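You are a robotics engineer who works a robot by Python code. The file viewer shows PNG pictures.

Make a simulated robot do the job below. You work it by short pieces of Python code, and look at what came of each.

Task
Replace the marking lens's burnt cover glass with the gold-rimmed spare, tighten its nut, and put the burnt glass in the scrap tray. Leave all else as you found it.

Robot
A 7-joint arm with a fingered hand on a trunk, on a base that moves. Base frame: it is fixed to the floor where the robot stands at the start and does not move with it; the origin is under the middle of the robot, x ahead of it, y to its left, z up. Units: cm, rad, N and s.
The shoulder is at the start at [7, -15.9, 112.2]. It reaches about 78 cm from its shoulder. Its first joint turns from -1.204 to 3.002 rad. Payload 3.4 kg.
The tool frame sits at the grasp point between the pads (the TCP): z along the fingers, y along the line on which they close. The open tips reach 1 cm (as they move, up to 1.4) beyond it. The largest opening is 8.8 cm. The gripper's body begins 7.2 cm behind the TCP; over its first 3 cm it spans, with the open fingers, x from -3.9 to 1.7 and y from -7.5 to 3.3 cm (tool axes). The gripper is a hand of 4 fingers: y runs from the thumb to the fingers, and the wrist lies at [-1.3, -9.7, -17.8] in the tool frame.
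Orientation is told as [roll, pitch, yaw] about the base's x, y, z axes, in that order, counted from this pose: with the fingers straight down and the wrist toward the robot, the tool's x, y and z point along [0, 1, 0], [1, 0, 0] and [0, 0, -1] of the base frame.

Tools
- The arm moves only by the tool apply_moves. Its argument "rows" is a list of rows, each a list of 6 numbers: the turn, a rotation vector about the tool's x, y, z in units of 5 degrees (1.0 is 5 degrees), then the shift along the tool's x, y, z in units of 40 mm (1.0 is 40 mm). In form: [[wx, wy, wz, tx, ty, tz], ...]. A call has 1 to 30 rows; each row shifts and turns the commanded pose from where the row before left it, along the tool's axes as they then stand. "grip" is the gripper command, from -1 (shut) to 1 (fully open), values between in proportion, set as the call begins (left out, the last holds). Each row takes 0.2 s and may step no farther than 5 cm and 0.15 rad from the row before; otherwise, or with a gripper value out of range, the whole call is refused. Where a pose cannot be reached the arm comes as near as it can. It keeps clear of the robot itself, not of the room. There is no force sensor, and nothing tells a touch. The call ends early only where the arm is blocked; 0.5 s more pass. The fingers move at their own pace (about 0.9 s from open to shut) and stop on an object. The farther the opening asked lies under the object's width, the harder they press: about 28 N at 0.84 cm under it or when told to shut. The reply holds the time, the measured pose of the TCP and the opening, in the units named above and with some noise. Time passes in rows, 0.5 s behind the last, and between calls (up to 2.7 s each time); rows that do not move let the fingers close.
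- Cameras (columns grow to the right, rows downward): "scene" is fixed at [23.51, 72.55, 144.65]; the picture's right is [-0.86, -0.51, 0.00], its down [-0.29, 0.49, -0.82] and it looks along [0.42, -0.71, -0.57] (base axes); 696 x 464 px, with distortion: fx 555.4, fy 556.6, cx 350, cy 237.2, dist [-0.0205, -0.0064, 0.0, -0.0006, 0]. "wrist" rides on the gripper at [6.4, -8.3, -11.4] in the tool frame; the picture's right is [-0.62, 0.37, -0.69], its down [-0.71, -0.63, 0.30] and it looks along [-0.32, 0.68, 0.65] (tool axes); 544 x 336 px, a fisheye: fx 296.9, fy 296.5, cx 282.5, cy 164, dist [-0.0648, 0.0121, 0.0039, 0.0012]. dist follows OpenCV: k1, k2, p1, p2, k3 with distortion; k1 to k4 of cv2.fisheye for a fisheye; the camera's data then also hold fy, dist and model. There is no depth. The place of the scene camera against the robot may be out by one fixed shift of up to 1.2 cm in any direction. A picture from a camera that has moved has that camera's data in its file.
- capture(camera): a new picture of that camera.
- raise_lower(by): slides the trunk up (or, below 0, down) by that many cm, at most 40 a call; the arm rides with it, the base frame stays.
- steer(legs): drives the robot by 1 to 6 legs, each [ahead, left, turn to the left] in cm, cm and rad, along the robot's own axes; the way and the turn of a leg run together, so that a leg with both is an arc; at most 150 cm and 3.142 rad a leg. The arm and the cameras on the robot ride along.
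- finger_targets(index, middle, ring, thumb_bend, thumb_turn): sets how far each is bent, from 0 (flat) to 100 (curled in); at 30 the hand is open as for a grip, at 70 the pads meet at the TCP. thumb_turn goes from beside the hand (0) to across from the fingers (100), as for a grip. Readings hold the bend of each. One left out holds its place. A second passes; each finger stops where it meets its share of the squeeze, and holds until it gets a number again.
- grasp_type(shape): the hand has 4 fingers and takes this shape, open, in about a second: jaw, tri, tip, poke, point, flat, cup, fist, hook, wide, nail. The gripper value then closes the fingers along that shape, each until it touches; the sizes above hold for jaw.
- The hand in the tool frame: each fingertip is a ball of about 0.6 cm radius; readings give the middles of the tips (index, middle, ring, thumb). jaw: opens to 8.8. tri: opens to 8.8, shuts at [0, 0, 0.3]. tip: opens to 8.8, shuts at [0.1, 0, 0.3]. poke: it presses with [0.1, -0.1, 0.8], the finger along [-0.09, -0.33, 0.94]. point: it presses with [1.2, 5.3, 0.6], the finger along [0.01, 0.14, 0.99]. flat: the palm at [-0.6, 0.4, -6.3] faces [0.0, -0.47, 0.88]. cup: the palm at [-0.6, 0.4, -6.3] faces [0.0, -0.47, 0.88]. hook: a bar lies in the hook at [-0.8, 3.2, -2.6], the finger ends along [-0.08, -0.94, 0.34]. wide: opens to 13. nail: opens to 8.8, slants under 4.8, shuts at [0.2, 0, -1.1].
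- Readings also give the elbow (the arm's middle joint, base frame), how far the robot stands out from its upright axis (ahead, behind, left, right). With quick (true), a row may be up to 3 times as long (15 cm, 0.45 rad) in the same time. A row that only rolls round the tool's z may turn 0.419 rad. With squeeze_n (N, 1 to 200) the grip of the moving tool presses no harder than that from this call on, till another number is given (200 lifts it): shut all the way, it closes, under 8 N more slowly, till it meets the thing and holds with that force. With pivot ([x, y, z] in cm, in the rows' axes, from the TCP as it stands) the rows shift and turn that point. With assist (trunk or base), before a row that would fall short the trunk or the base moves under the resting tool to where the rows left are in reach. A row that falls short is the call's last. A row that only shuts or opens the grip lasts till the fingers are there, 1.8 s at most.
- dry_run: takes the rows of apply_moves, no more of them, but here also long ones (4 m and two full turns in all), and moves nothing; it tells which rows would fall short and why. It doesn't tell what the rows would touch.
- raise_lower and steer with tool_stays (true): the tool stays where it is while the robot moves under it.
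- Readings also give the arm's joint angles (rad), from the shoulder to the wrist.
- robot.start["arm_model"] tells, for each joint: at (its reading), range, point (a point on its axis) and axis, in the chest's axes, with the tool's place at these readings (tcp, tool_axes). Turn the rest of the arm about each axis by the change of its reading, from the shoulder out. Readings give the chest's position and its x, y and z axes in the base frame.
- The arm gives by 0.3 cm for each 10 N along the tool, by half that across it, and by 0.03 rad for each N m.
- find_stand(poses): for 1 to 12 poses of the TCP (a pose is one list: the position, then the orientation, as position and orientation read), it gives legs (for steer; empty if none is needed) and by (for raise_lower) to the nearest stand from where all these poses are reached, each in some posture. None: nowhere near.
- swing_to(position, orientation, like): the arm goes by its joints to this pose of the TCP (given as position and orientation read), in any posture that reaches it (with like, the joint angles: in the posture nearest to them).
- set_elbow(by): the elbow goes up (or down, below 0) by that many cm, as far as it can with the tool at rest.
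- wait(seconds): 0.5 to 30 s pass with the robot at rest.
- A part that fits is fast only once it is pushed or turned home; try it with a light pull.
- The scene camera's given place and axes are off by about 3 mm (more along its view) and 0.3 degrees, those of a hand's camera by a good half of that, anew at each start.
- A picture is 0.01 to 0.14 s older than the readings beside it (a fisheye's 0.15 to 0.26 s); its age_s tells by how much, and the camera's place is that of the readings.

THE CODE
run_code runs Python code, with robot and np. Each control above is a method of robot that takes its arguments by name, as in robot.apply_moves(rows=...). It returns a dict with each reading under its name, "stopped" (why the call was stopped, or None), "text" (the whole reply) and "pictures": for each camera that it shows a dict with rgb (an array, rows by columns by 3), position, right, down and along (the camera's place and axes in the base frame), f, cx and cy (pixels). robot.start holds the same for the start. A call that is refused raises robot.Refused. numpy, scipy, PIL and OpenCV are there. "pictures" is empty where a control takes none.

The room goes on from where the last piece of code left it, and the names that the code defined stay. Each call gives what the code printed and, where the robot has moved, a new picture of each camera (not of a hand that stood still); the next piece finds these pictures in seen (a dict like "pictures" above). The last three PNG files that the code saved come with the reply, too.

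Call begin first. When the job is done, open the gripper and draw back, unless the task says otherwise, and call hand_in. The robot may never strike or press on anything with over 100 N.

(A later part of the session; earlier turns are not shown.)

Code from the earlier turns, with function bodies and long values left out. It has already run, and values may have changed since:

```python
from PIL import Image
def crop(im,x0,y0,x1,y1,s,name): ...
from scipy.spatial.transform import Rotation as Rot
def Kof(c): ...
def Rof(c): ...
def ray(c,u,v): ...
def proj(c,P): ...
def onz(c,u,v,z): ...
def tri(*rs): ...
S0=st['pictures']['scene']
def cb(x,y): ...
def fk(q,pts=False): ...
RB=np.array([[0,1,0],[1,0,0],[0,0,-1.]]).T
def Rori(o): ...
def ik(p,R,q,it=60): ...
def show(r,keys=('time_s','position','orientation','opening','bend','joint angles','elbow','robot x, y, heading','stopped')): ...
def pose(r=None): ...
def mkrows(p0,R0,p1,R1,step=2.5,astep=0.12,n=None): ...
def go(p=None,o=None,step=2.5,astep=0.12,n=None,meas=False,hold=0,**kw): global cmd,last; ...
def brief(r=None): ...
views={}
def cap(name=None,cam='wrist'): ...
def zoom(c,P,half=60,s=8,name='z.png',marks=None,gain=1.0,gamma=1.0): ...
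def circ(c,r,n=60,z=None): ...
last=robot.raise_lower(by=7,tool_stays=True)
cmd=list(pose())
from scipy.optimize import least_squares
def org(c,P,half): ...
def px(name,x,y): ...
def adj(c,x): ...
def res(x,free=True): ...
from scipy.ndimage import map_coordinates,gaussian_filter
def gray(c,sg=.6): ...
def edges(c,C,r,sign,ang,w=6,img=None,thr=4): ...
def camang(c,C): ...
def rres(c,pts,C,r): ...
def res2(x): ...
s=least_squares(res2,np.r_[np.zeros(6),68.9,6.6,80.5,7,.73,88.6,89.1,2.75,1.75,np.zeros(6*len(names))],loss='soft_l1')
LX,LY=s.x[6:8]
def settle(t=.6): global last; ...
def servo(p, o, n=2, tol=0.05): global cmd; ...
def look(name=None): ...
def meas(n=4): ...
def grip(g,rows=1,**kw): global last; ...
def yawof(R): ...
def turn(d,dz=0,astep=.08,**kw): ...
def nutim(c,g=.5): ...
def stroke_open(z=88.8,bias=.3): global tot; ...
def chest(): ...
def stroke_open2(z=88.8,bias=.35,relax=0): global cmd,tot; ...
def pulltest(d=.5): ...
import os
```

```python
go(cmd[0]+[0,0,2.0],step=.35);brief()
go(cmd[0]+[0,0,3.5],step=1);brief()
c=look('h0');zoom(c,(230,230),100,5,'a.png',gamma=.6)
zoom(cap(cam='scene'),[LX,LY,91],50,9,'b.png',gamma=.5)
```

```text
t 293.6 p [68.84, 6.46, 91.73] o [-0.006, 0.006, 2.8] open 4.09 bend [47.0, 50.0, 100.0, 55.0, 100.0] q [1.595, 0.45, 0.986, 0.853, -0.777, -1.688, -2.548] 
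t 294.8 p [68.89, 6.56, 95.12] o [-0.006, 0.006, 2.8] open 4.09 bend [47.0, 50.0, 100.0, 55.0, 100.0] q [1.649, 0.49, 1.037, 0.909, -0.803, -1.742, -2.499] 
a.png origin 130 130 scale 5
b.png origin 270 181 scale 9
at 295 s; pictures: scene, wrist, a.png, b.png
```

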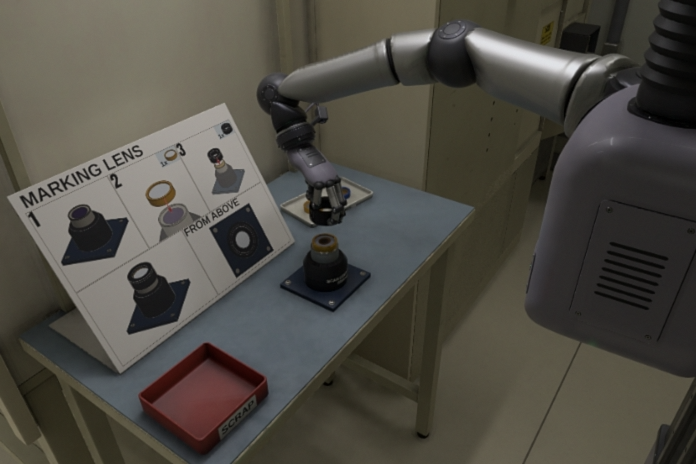

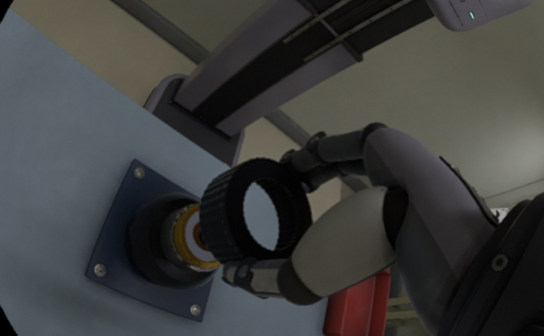

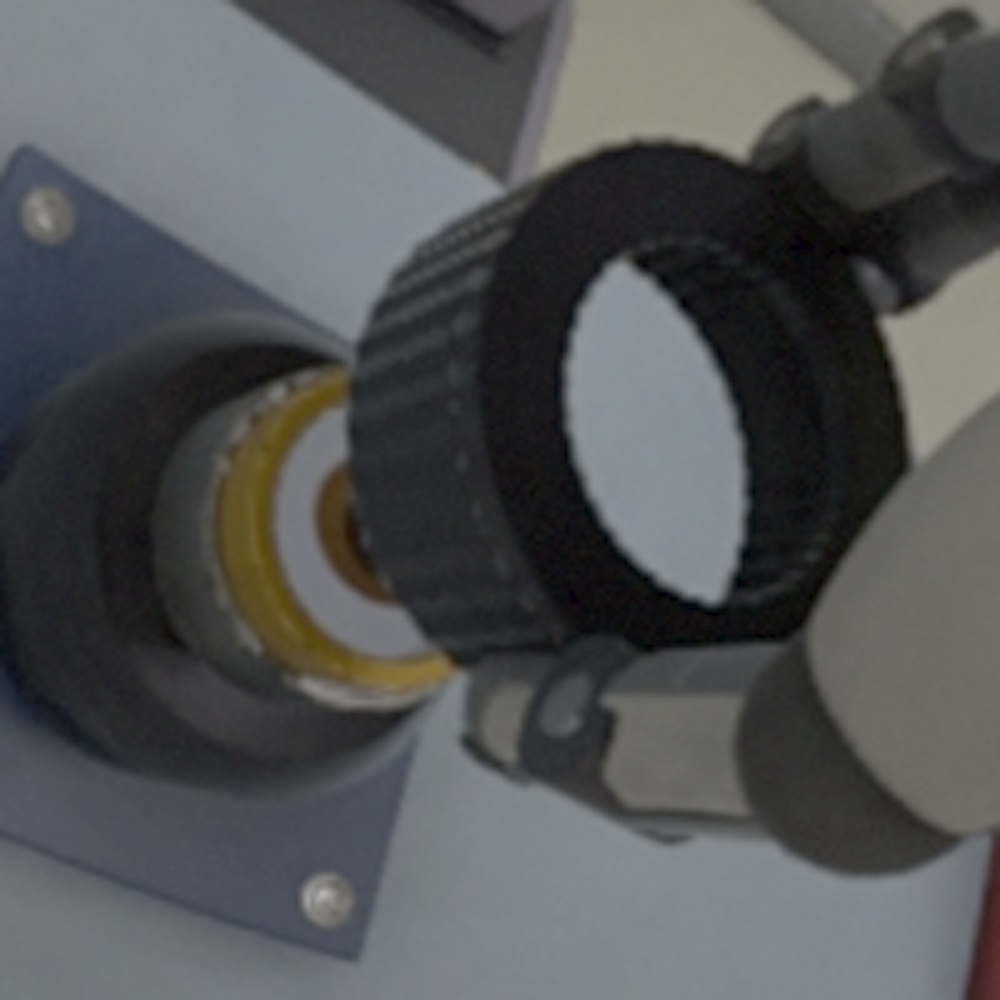

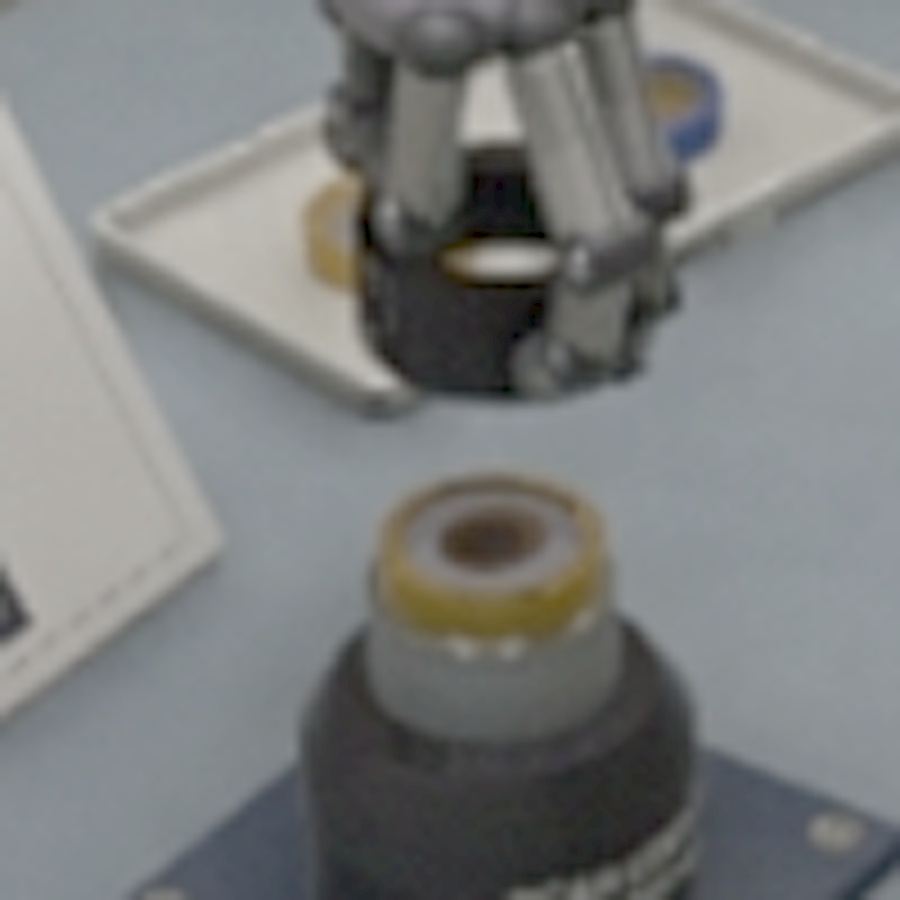

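```python
cmd=list(pose())
go([66,-2,97],1.6,astep=.1);go([65,-11,90],0.9,astep=.1);brief()
go([65,-11,82.6],0.9,step=1.2,hold=1);servo([65,-11,82.5],0.9,n=1);brief();print(chest())
c=look('h1');zoom(c,(250,222),100,5,'a.png',gamma=.6)
zoom(cap(cam='scene'),[65,-11,82],50,9,'b.png',gamma=.5)
```

```text
t 300.4 p [64.88, -10.97, 89.93] o [0.002, 0.006, 0.898] open 4.03 bend [47.0, 50.0, 100.0, 55.0, 100.0] q [1.831, 1.354, 0.855, 1.47, -0.78, -0.777, -1.241] 
t 304.3 p [65.03, -10.98, 82.62] o [0.0, -0.005, 0.902] open 4.03 bend [47.0, 50.0, 100.0, 55.0, 100.0] q [1.58, 1.246, 0.895, 1.335, -0.534, -0.66, -1.494] 
(-0.0005, 0.0019)
a.png origin 150 122 scale 5
b.png origin 336 181 scale 9
at 305 s; pictures: scene, wrist, a.png, b.png
```

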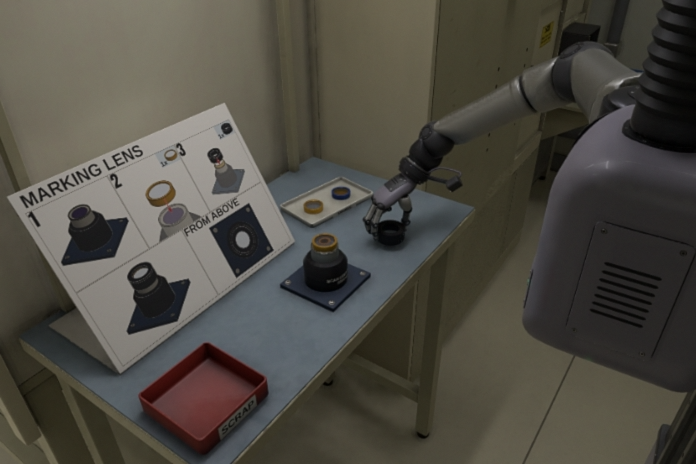

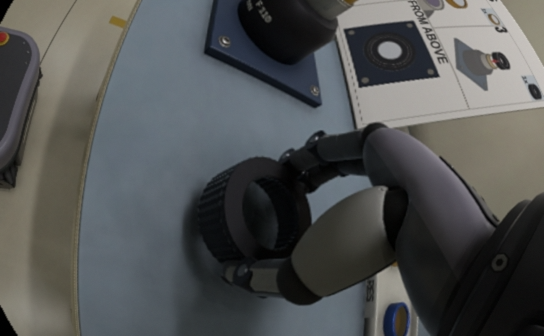

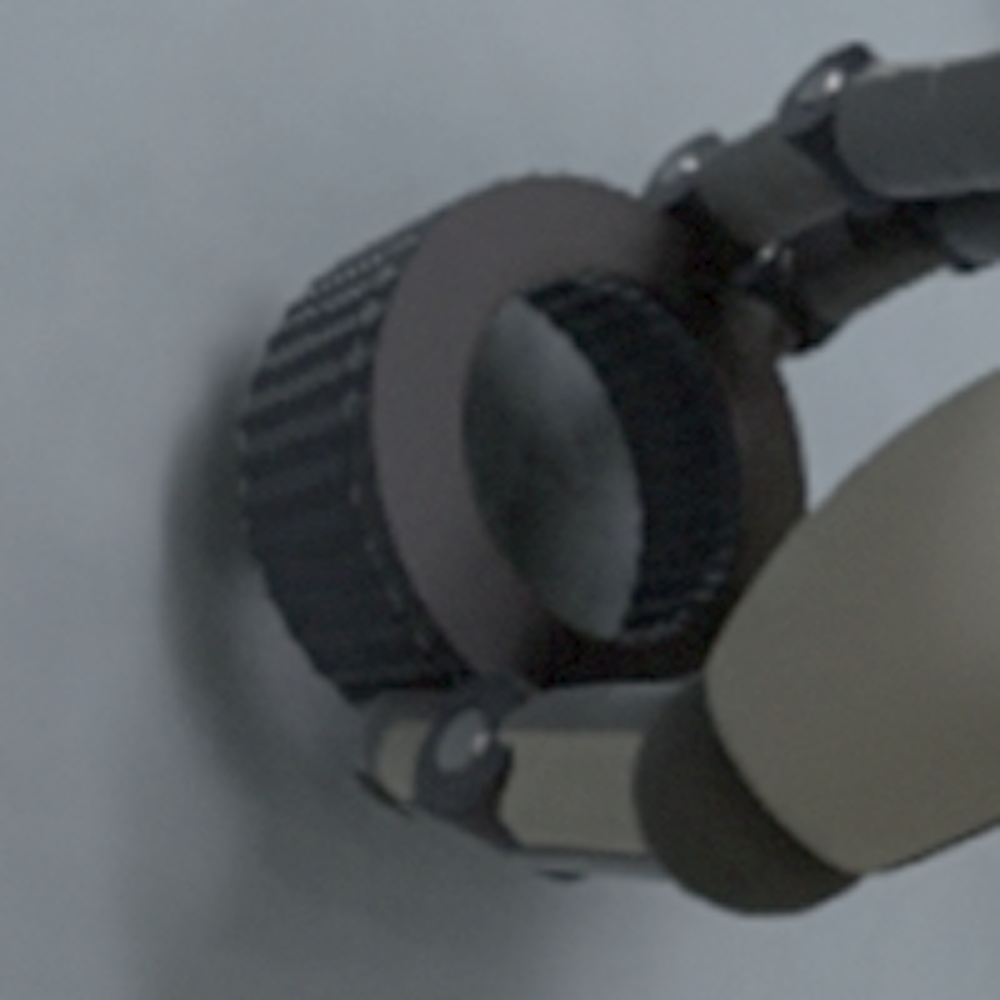

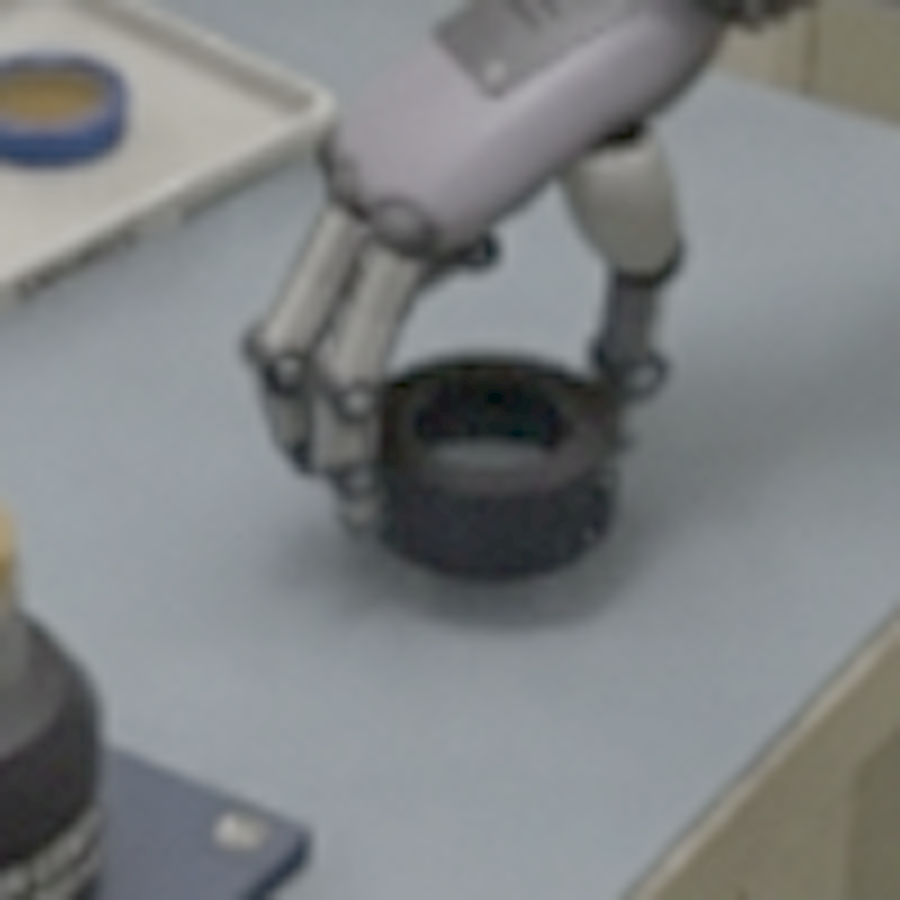

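```python
ims=[]
for i in range(7):
    z0=last['position'][2]
    go(cmd[0]-[0,0,.5 if i==0 else .22],hold=1);print(round(cmd[0][2],2),last['position'],last['orientation'],chest(),last['joint angles'])
    ims.append(zoom(cap(cam='scene'),[65,-11,81],30,6,None,gamma=.5))
    if i>=2 and z0-last['position'][2]<.09: break
Image.fromarray(np.hstack(ims[-5:])).save('a.png')
```

```text
82.12 [64.98, -11.03, 82.08] [0.0, -0.005, 0.902] (-0.0006, 0.0019) [1.555, 1.236, 0.902, 1.321, -0.513, -0.653, -1.517]
81.9 [64.95, -10.99, 81.85] [0.0, -0.005, 0.902] (-0.0005, 0.0019) [1.548, 1.232, 0.906, 1.316, -0.504, -0.653, -1.525]
81.68 [64.95, -11.07, 81.56] [0.0, -0.005, 0.902] (-0.0005, 0.0019) [1.539, 1.229, 0.908, 1.309, -0.496, -0.651, -1.532]
81.46 [65.04, -10.83, 81.41] [0.0, -0.005, 0.902] (-0.0005, 0.0019) [1.529, 1.222, 0.911, 1.304, -0.487, -0.648, -1.541]
81.24 [65.16, -10.94, 81.34] [-0.001, -0.004, 0.901] (-0.0003, 0.0018) [1.522, 1.22, 0.915, 1.299, -0.482, -0.646, -1.548]
at 308 s; pictures: scene, wrist, a.png
```

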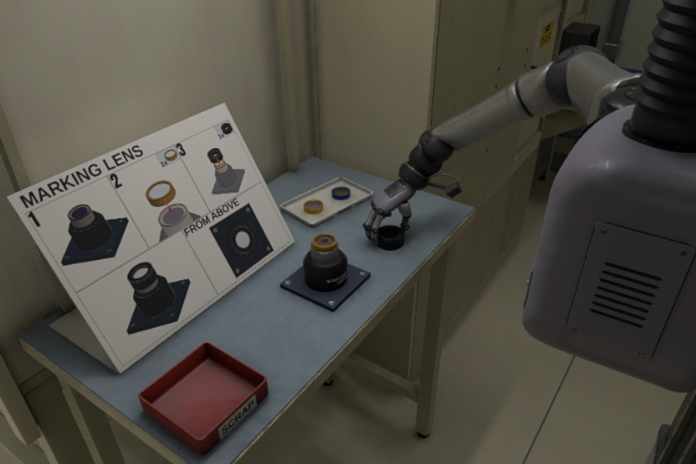

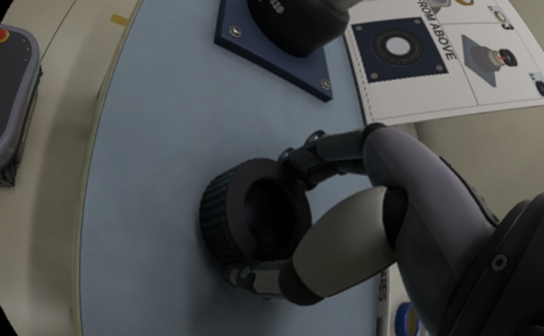

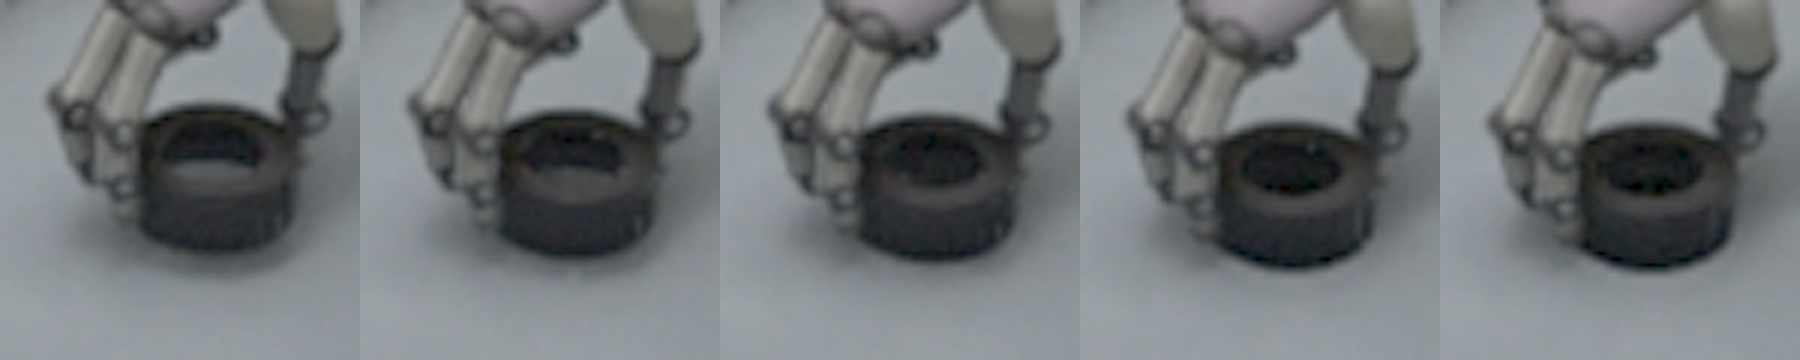

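```python
go(cmd[0]+[0,0,.08])
grip(0.5,rows=3);grip(0.9,rows=2)
NUTPOSE=(cmd[0].copy(),0.9)
go([65,-11,86],0.9,step=1.2);look('nutA')
go([65,-11,95],0.9);look('nutB')
for i,(y,p) in enumerate([(0.9,[LX,LY,94]),(1.9,[LX,LY,94]),(0.1,[LX,LY,94])]):
    go(p,y,astep=.12,hold=1);look('b%d'%i);brief()
ims=[zoom(views['b%d'%i],[LX,LY,87],75,4,None,gamma=.6) for i in range(3)]
Image.fromarray(np.hstack(ims)).save('a.png')
zoom(cap('sb','scene'),[LX,LY,87],30,14,'b.png',gamma=.6)
```

```text
grip 0.5 open 6.73 [40.0, 40.0, 95.0, 40.0, 99.0] [[0.75, 3.95, 0.35], [-0.75, 3.93, 0.34], [-2.09, -0.62, -4.7], [0.04, -3.92, 0.29]] [64.99, -10.68, 81.3] [-0.001, -0.004, 0.897] 
grip 0.9 open 7.97 [32.0, 32.0, 95.0, 35.0, 98.0] [[0.81, 4.83, 0.35], [-0.73, 4.83, 0.25], [-2.09, -0.62, -4.7], [-0.03, -4.75, 0.18]] [64.98, -10.68, 81.3] [-0.001, -0.004, 0.897] 
t 318.6 p [68.94, 6.74, 93.95] o [0.003, 0.005, 0.901] open 7.97 bend [32.0, 32.0, 95.0, 35.0, 98.0] q [1.998, 1.037, 0.78, 1.759, -1.075, -0.536, -0.541] 
t 321.6 p [68.97, 6.76, 93.83] o [0.003, -0.003, 1.899] open 7.97 bend [32.0, 32.0, 95.0, 35.0, 98.0] q [1.648, 0.808, 1.164, 1.227, -0.721, -1.295, -1.721] 
t 325.8 p [68.94, 6.65, 93.91] o [0.0, 0.004, 0.1] open 7.97 bend [32.0, 32.0, 95.0, 35.0, 98.0] q [2.063, 0.97, 0.688, 2.004, -2.234, -0.696, 1.285] 
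b.png origin 291 219 scale 14
at 326 s; pictures: scene, wrist, a.png, b.png
```

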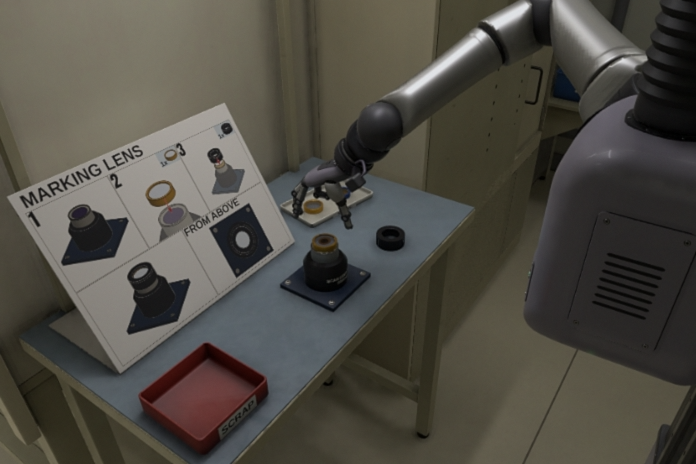

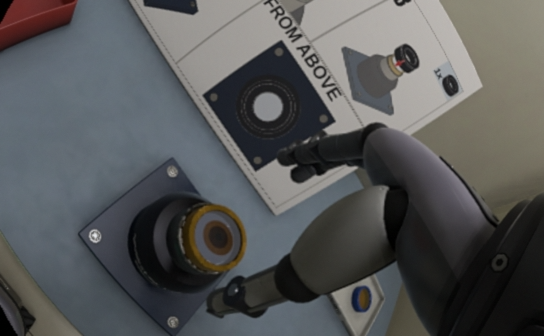

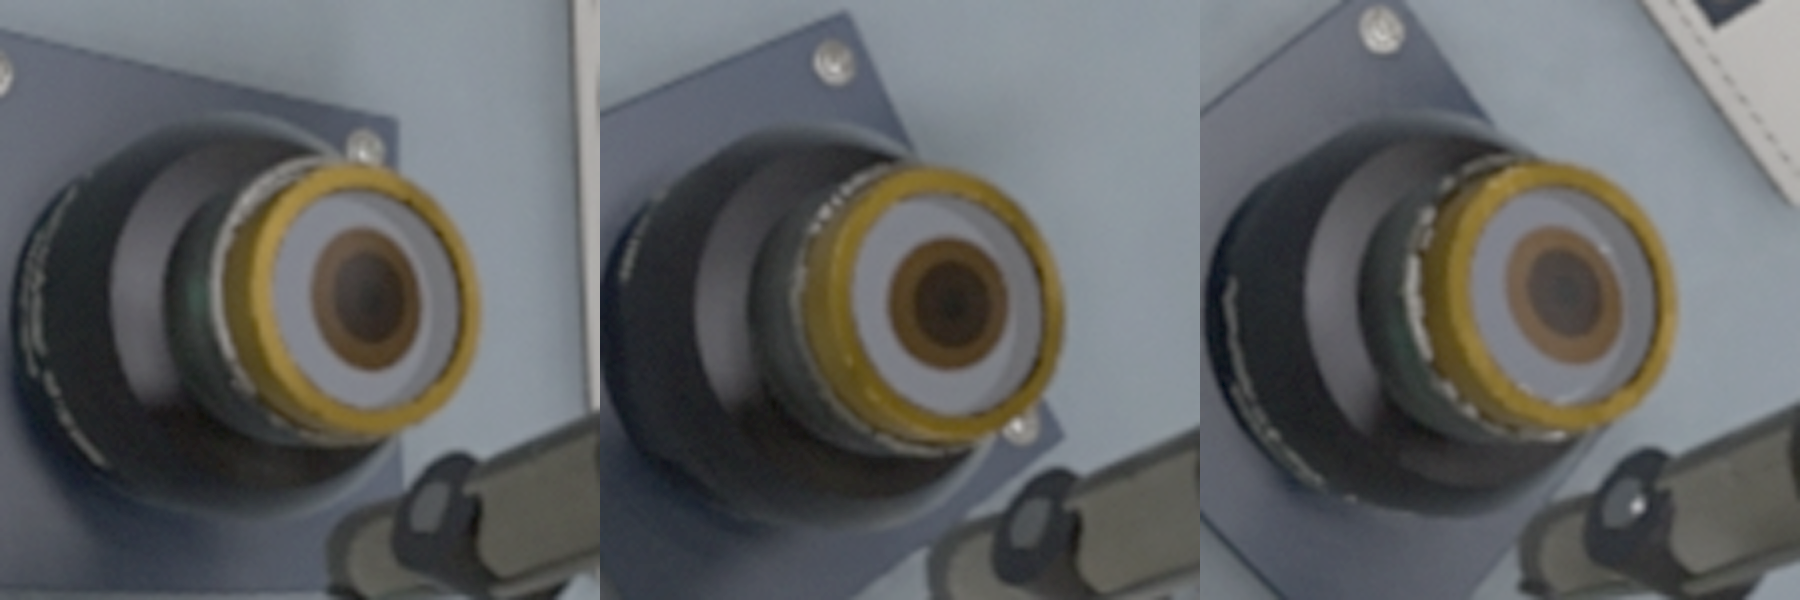

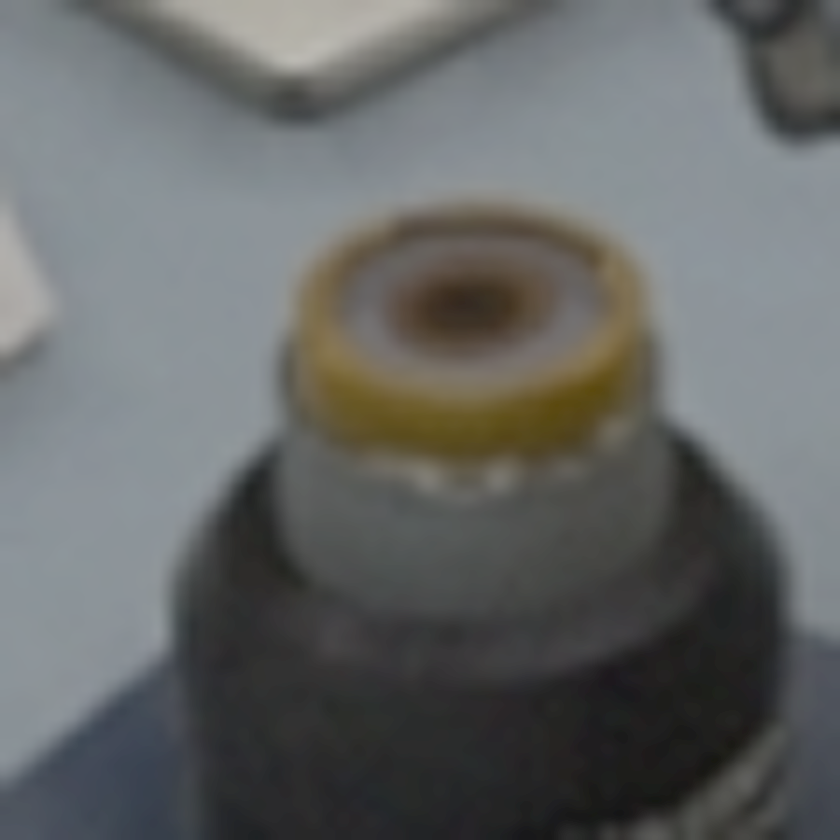

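```python
xs=s.x if False else None
SC=np.array([[LX+6.94*np.cos(.729+k*np.pi/2),LY+6.94*np.sin(.729+k*np.pi/2),80.802] for k in range(4)])
def screws(c,show=False):
    g=gray(c,.5);out=[]
    for k in range(4):
        p=proj(c,SC[k])[0]
        if not(9<p[0]<534 and 9<p[1]<326):continue
        rad=np.linalg.norm(proj(c,SC[k]+[0,.5,0])[0]-p)
        ok=True
        for it in range(3):
            x0,y0=int(round(p[0])),int(round(p[1]));w=9
            if not(w<=x0<544-w and w<=y0<336-w): ok=False;break
            pa=g[y0-w:y0+w+1,x0-w:x0+w+1];Y,X=np.mgrid[y0-w:y0+w+1,x0-w:x0+w+1];D=np.hypot(X-p[0],Y-p[1])
            bg=np.median(pa[(D>7.5)&(D<9.5)]);fg=np.percentile(pa[D<4.5],60)
            if fg-bg<15: ok=False;break
            m=np.clip((pa-bg)/(fg-bg)*2-.5,0,1)*(D<8.5)
            p=np.array([(m*X).sum(),(m*Y).sum()])/m.sum()
        if ok and np.std(pa[(D>8)&(D<9.5)])<.3*(fg-bg): out.append((k,p))
    return out
def fix(c,verbose=True):
    sc=screws(c)
    f=lambda x:np.r_[np.concatenate([(proj(adj(c,x),SC[k])[0]-p)/.3 for k,p in sc]) if sc else [],x[:3]/.1,x[3:]/.003]
    r=least_squares(f,np.zeros(6));c2=adj(c,r.x)
    if verbose:print('screws',[k for k,p in sc],'dpos',c2['position']-c['position'],'drot',r.x[3:],'res',np.round(r.fun[:-6]*.3,2))
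    return c2
def yel(c):
    a=c['rgb'].astype(float);return gaussian_filter((a[...,0]+a[...,1])/2-a[...,2],.6)
B=[fix(views['b%d'%i]) for i in range(3)]
C=np.array([LX,LY,89.2]);E=[];E2=[]
for c in B:
    a=camang(c,C);E.append(edges(c,C,2.15,-1,a+np.pi+np.linspace(-1.2,1.2,20),img=yel(c),w=5));E2.append(edges(c,C,1.75,1,a+np.linspace(-1.2,1.2,20),img=yel(c),w=4))
r=least_squares(lambda x:np.concatenate([rres(c,e,x[:3],x[3]) for c,e in zip(B,E)]+[rres(c,e,x[:3],x[4]) for c,e in zip(B,E2)]),[LX,LY,89.2,2.15,1.75],loss='soft_l1',f_scale=.03);print(r.x,r.fun.std())
G=r.x
ims=[zoom(c,[LX,LY,88],50,6,None,gamma=.6,marks=[circ(G[:3],G[3]),circ(G[:3],G[4]),circ([LX,LY,G[2]-1.0],2.45),circ([LX,LY,86],2.45)]) for c in B]
Image.fromarray(np.hstack(ims)).save('a.png')
```

```text
screws [0, 1, 2] dpos [-0.015  0.01   0.13 ] drot [-0.002  0.     0.001] res [-0.09 -0.2   0.11 -0.19 -0.    0.35]
screws [1, 2, 3] dpos [-0.064  0.137  0.098] drot [-0.003 -0.003 -0.001] res [-0.01 -0.1   0.12 -0.12 -0.01  0.13]
screws [0, 1, 2] dpos [ 0.027 -0.005 -0.026] drot [-0.001  0.     0.001] res [-0.16 -0.03  0.13 -0.01  0.03  0.01]
[68.891  6.524 89.191  2.196  1.825] 0.04044264091160848
at 326 s; pictures: a.png
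```

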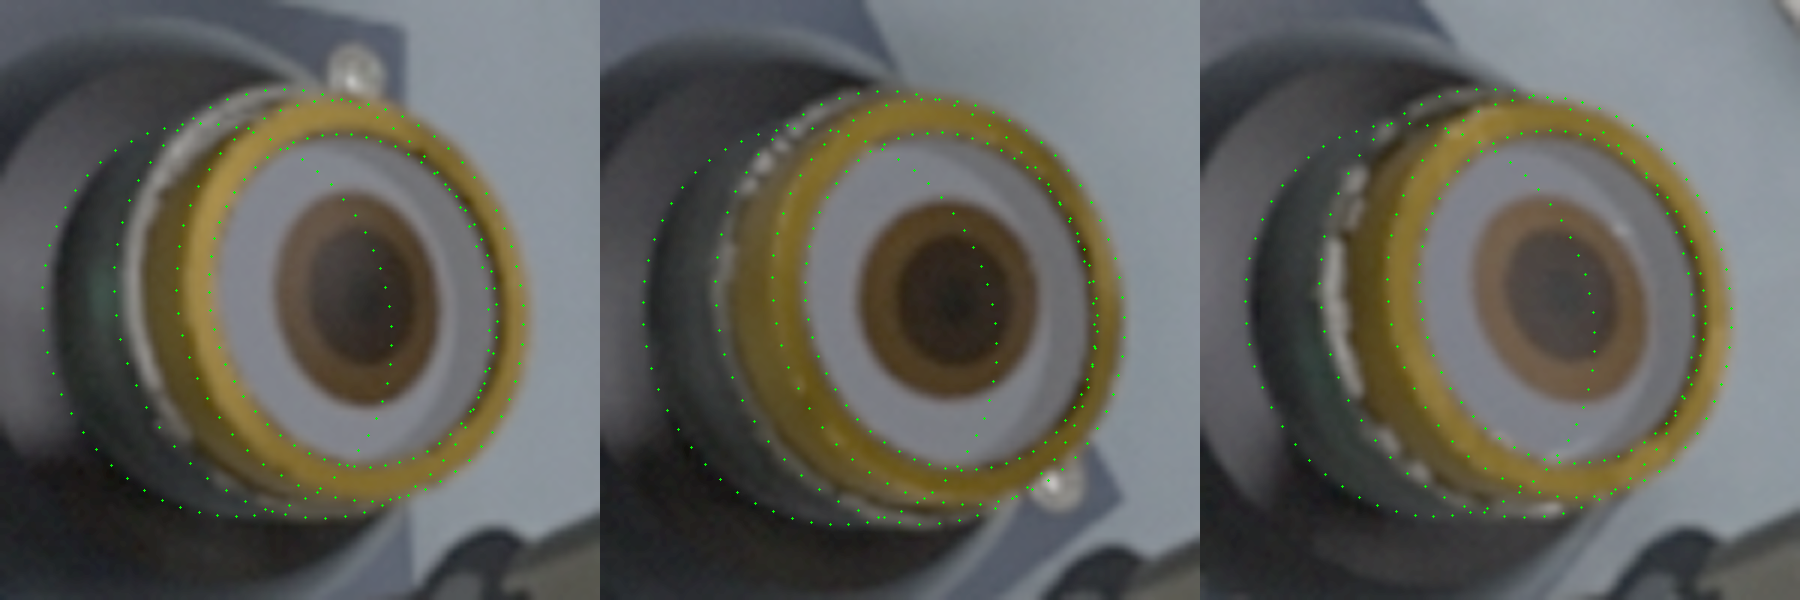

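```python
def handpose(c2,c):
    # true TCP pose implied by a screw-corrected camera c2 (c = the uncorrected one, same instant as last)
    p,R=pose();dR=Rof(c2).T@Rof(c)
    return c2['position']+dR@(p-c['position']),dR@R
def hp(name=None):
    c=look();c2=fix(c,False)
    if name:views[name]=c2
    p,R=handpose(c2,c);print('TCP by picture',p,Rot.from_matrix(R@RB.T).as_euler('xyz'),'read',last['position'],last['orientation'],'screws',len(screws(c)))
    return p,R,c2
def vservo(pt,yaw,n=2,tol=.07):
    Rt=Rori([0,0,yaw])
    for i in range(n+1):
        p,R,c2=hp()
        e=np.array(pt)-p
        if np.linalg.norm(e)<tol or i==n:break
        go(cmd[0]+e,Rot.from_rotvec(Rot.from_matrix(Rt@R.T).as_rotvec()*.7).as_matrix()@cmd[1])
    return c2
go([LX,LY,92],0.9,grip=0.5);
go([LX,LY,89.6],0.9,step=.8)
c=vservo([68.89,6.55,89.15],0.9);brief()
zoom(c,(250,222),100,5,'a.png',gamma=.6,marks=[circ(G[:3],G[3])])
zoom(cap(cam='scene'),[LX,LY,89],40,11,'b.png',gamma=.6)
```

```text
TCP by picture [68.9    6.836 89.762] [ 0.001 -0.003  0.902] read [68.94, 6.7, 89.55] [0.0, -0.001, 0.9] screws 2
TCP by picture [68.981  6.553 89.228] [-0.    -0.002  0.904] read [68.98, 6.46, 89.05] [0.0, -0.001, 0.9] screws 2
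TCP by picture [68.742  6.418 88.999] [0.003 0.006 0.904] read [68.73, 6.37, 88.81] [0.004, 0.006, 0.899] screws 2
t 332.2 p [68.73, 6.37, 88.81] o [0.004, 0.006, 0.899] open 6.52 bend [40.0, 40.0, 95.0, 41.0, 99.0] q [1.84, 1.007, 0.796, 1.698, -1.063, -0.431, -0.616] 
a.png origin 150 122 scale 5
b.png origin 281 200 scale 11
at 332 s; pictures: scene, wrist, a.png, b.png
```

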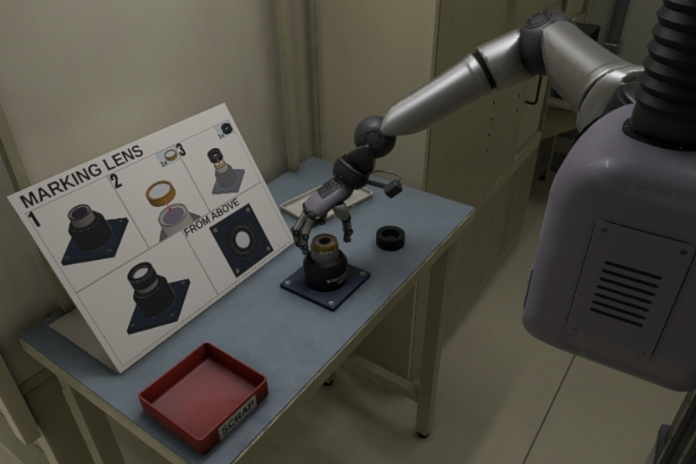

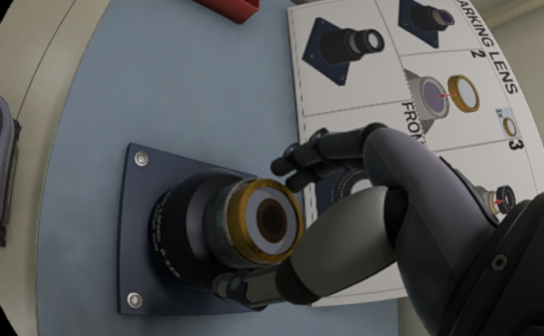

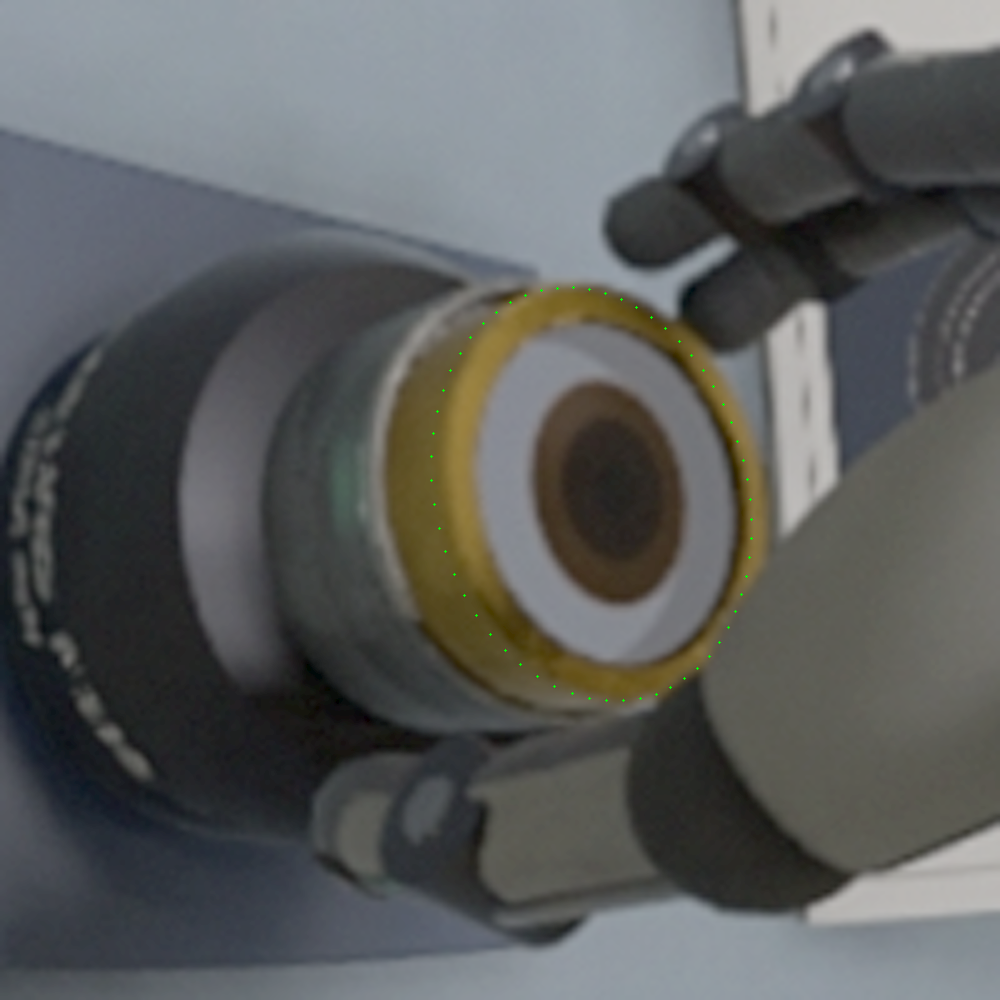

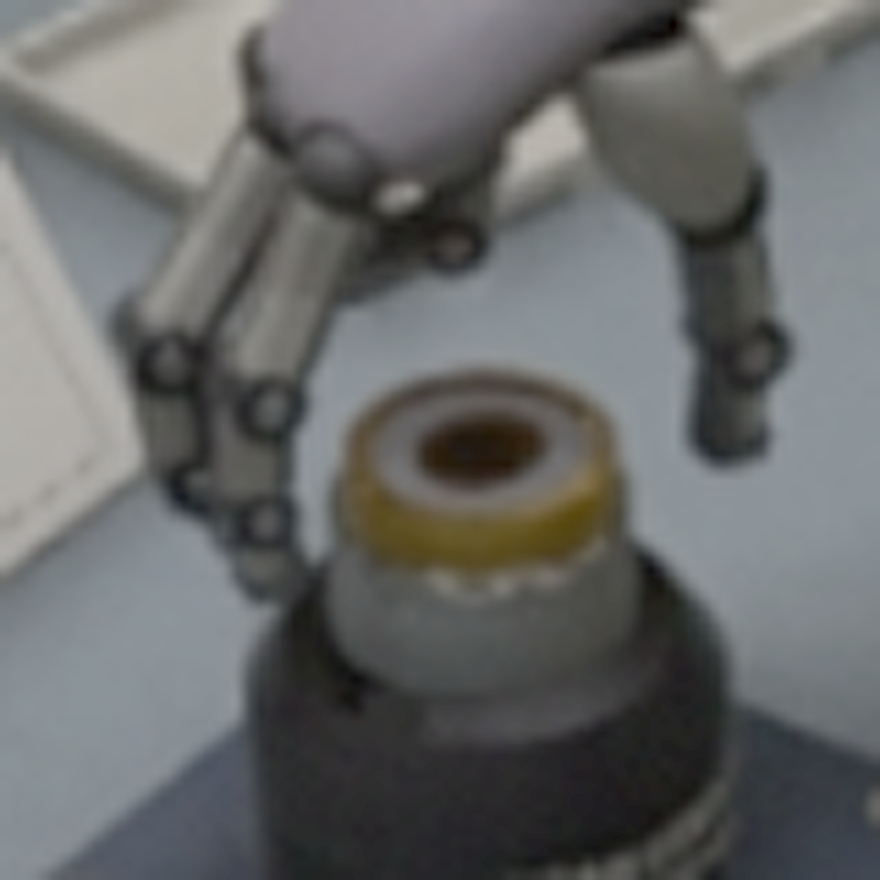

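```python
RO,RIg=2.196,1.825
def fitglass(c,C,verbose=True):
    C=np.array(C,float);Y=yel(c)
    for it in range(3):
        a=camang(c,C);w=6 if it==0 else 3
        e1=edges(c,C,RO,-1,a+np.pi+np.linspace(-1.3,1.3,30),img=Y,w=w,thr=5)
        e2=edges(c,C,RIg,1,a+np.linspace(-1.4,1.4,30),img=Y,w=w,thr=5)
        r=least_squares(lambda x:np.r_[rres(c,e1,x,RO),rres(c,e2,x,RIg),(x-C)*.02],C,loss='cauchy',f_scale=.03);C=r.x
    if verbose:print('glass',C,len(e1),len(e2),'mad',np.median(abs(r.fun)).round(3))
    return C
def intool(P):
    p,R=pose();return R.T@(np.array(P)-p)
for i in range(2):
    c=look();C=fitglass(c,[68.9,6.4,89.1]);print('in tool',intool(C))
zoom(c,(250,222),70,7,'a.png',gamma=.6,marks=[circ(C,RO),circ(C,RIg)])
```

```text
glass [68.831  6.433 89.259] 26 30 mad 0.009
in tool [-0.03   0.103 -0.45 ]
glass [68.835  6.433 89.255] 27 30 mad 0.012
in tool [-0.041  0.112 -0.446]
a.png origin 180 152 scale 7
at 333 s; pictures: scene, wrist, a.png
```

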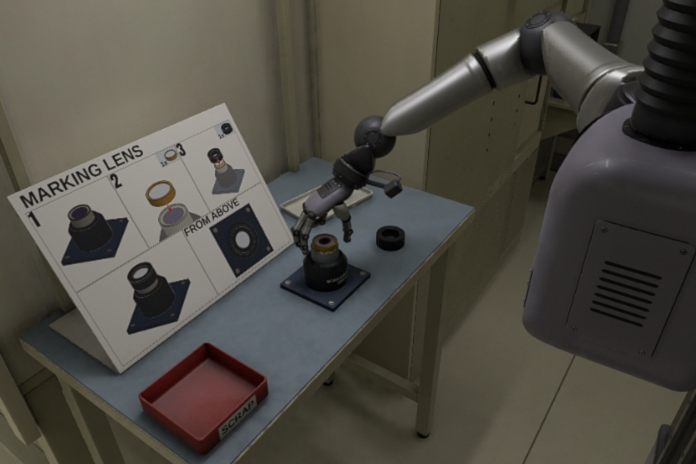

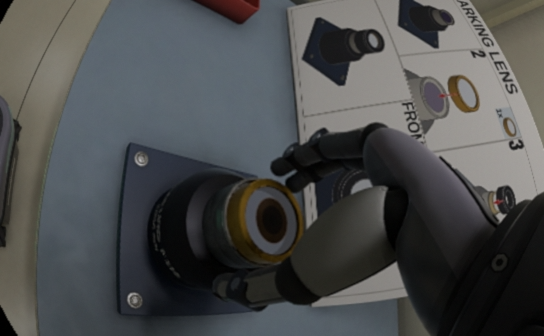

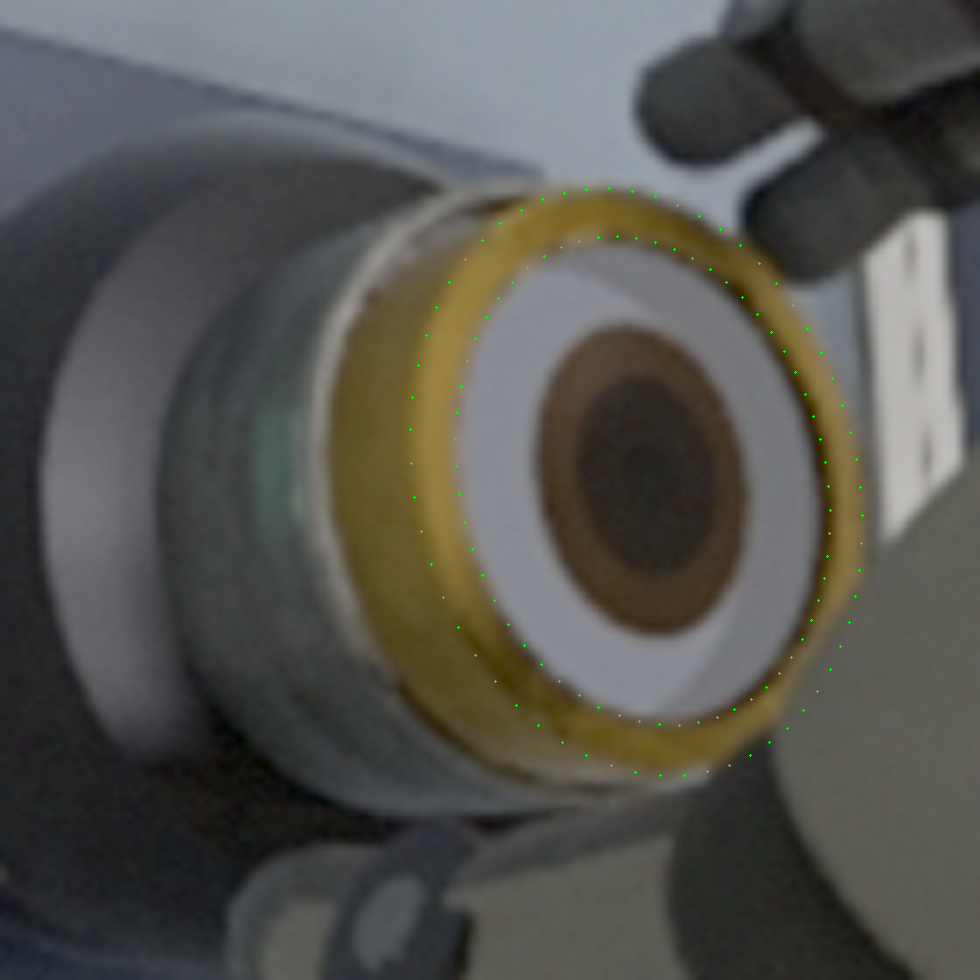

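```python
p,R=pose()
go(cmd[0]+R@np.array([-.03,.08,-.3]))
c=look();C=fitglass(c,[68.9,6.5,89.2]);print('in tool',intool(C));views['burnt_pre']=c
grip(-1,rows=8,squeeze_n=8)
c=look();C=fitglass(c,C);print('in tool',intool(C));views['burnt_grip']=c;brief();print(last['fingertips']);BG=(pose(),intool(C));BGcmd=[cmd[0].copy(),cmd[1].copy()]
zoom(c,(250,222),70,7,'a.png',gamma=.6,marks=[circ(C,RO),circ(C,RIg)])
zoom(cap(cam='scene'),[LX,LY,89],40,11,'b.png',gamma=.6)
```

```text
glass [68.829  6.461 89.2  ] 30 30 mad 0.014
in tool [-0.044  0.087 -0.101]
grip -1 open 3.8 [52.0, 53.0, 100.0, 52.0, 100.0] [[0.83, 2.55, 0.33], [-0.74, 2.55, 0.23], [-2.16, -0.37, -5.5], [0.03, -2.51, 0.19]] [68.95, 6.54, 89.18] [0.002, 0.005, 0.899] 
glass [69.038  6.584 89.214] 29 23 mad 0.013
in tool [-0.041  0.089 -0.034]
t 338.3 p [68.95, 6.54, 89.18] o [0.002, 0.005, 0.899] open 3.8 bend [52.0, 53.0, 100.0, 52.0, 100.0] q [1.848, 1.007, 0.799, 1.698, -1.059, -0.438, -0.614] 
[[0.83, 2.55, 0.33], [-0.74, 2.55, 0.23], [-2.16, -0.37, -5.5], [0.03, -2.51, 0.19]]
a.png origin 180 152 scale 7
b.png origin 281 200 scale 11
at 338 s; pictures: scene, wrist, a.png, b.png
```

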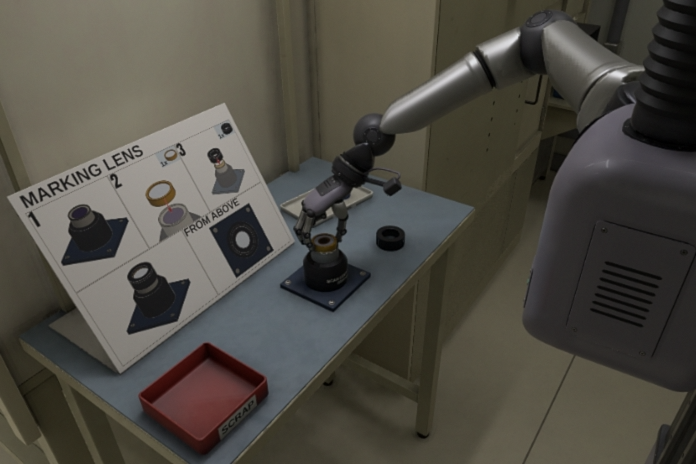

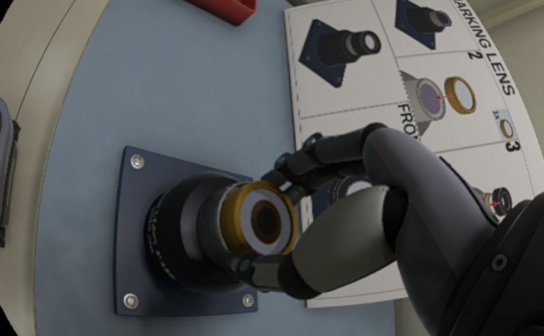

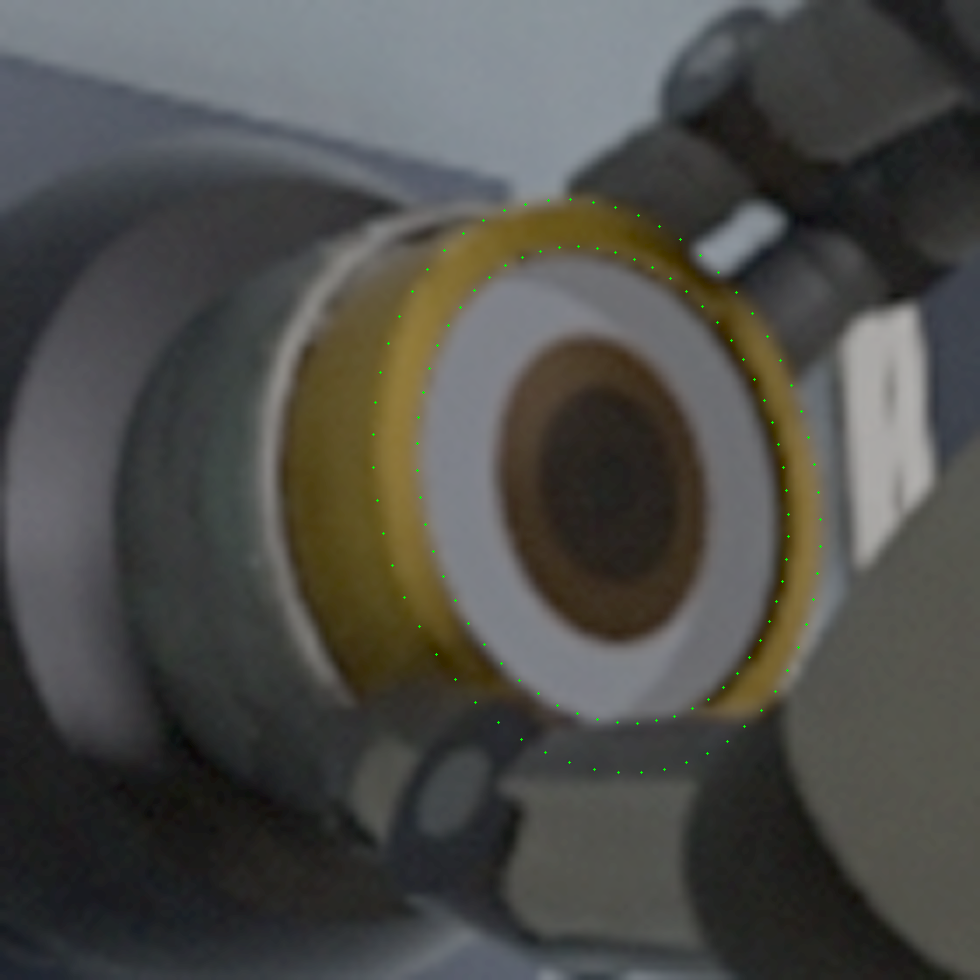

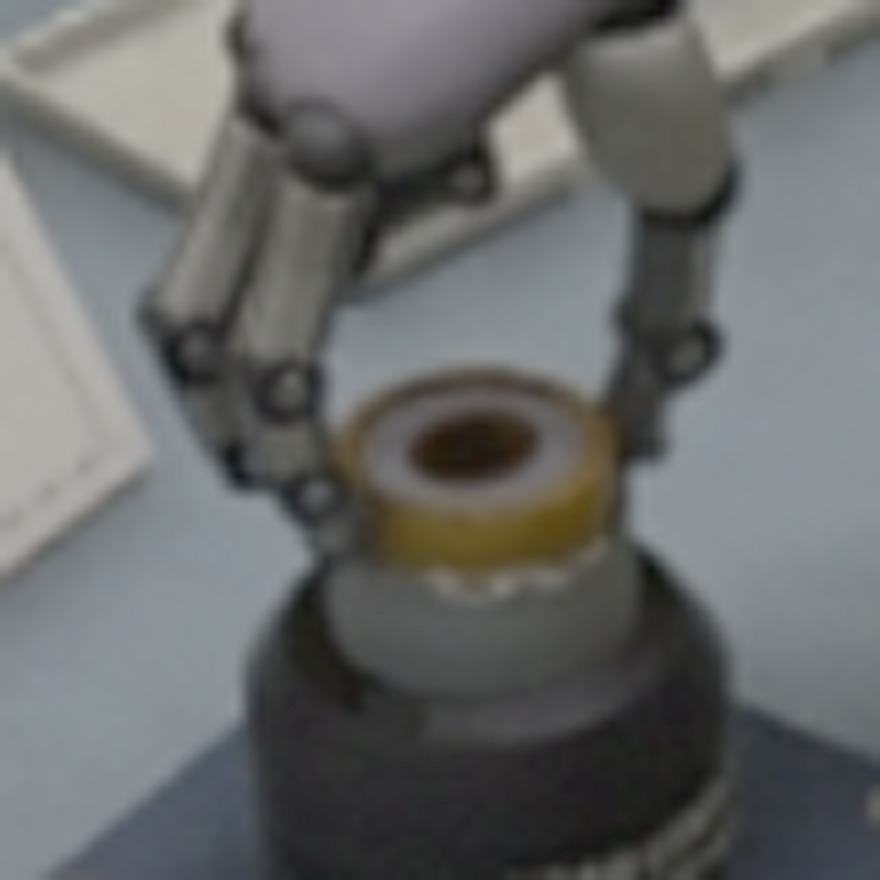

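```python
go(cmd[0]+[0,0,1.0],step=.25);brief()
go(cmd[0]+[0,0,4.0],step=.8);brief()
c=look('bl');C=fitglass(c,pose()[0]);print('in tool',intool(C))
zoom(c,(230,222),100,5,'a.png',gamma=.6,marks=[circ(C,RO),circ(C,RIg)])
zoom(cap(cam='scene'),[LX,LY,91],40,11,'b.png',gamma=.6)
```

```text
t 339.5 p [68.88, 6.43, 90.24] o [0.004, 0.006, 0.898] open 3.71 bend [52.0, 53.0, 100.0, 52.0, 100.0] q [1.881, 1.012, 0.791, 1.712, -1.065, -0.459, -0.599] 
t 340.9 p [68.96, 6.53, 93.93] o [0.004, 0.008, 0.898] open 3.71 bend [52.0, 53.0, 100.0, 52.0, 100.0] q [1.997, 1.035, 0.777, 1.754, -1.068, -0.536, -0.55] 
glass [69.21   6.556 93.87 ] 30 26 mad 0.014
in tool [-0.166  0.178  0.078]
a.png origin 130 122 scale 5
b.png origin 280 191 scale 11
at 342 s; pictures: scene, wrist, a.png, b.png
```

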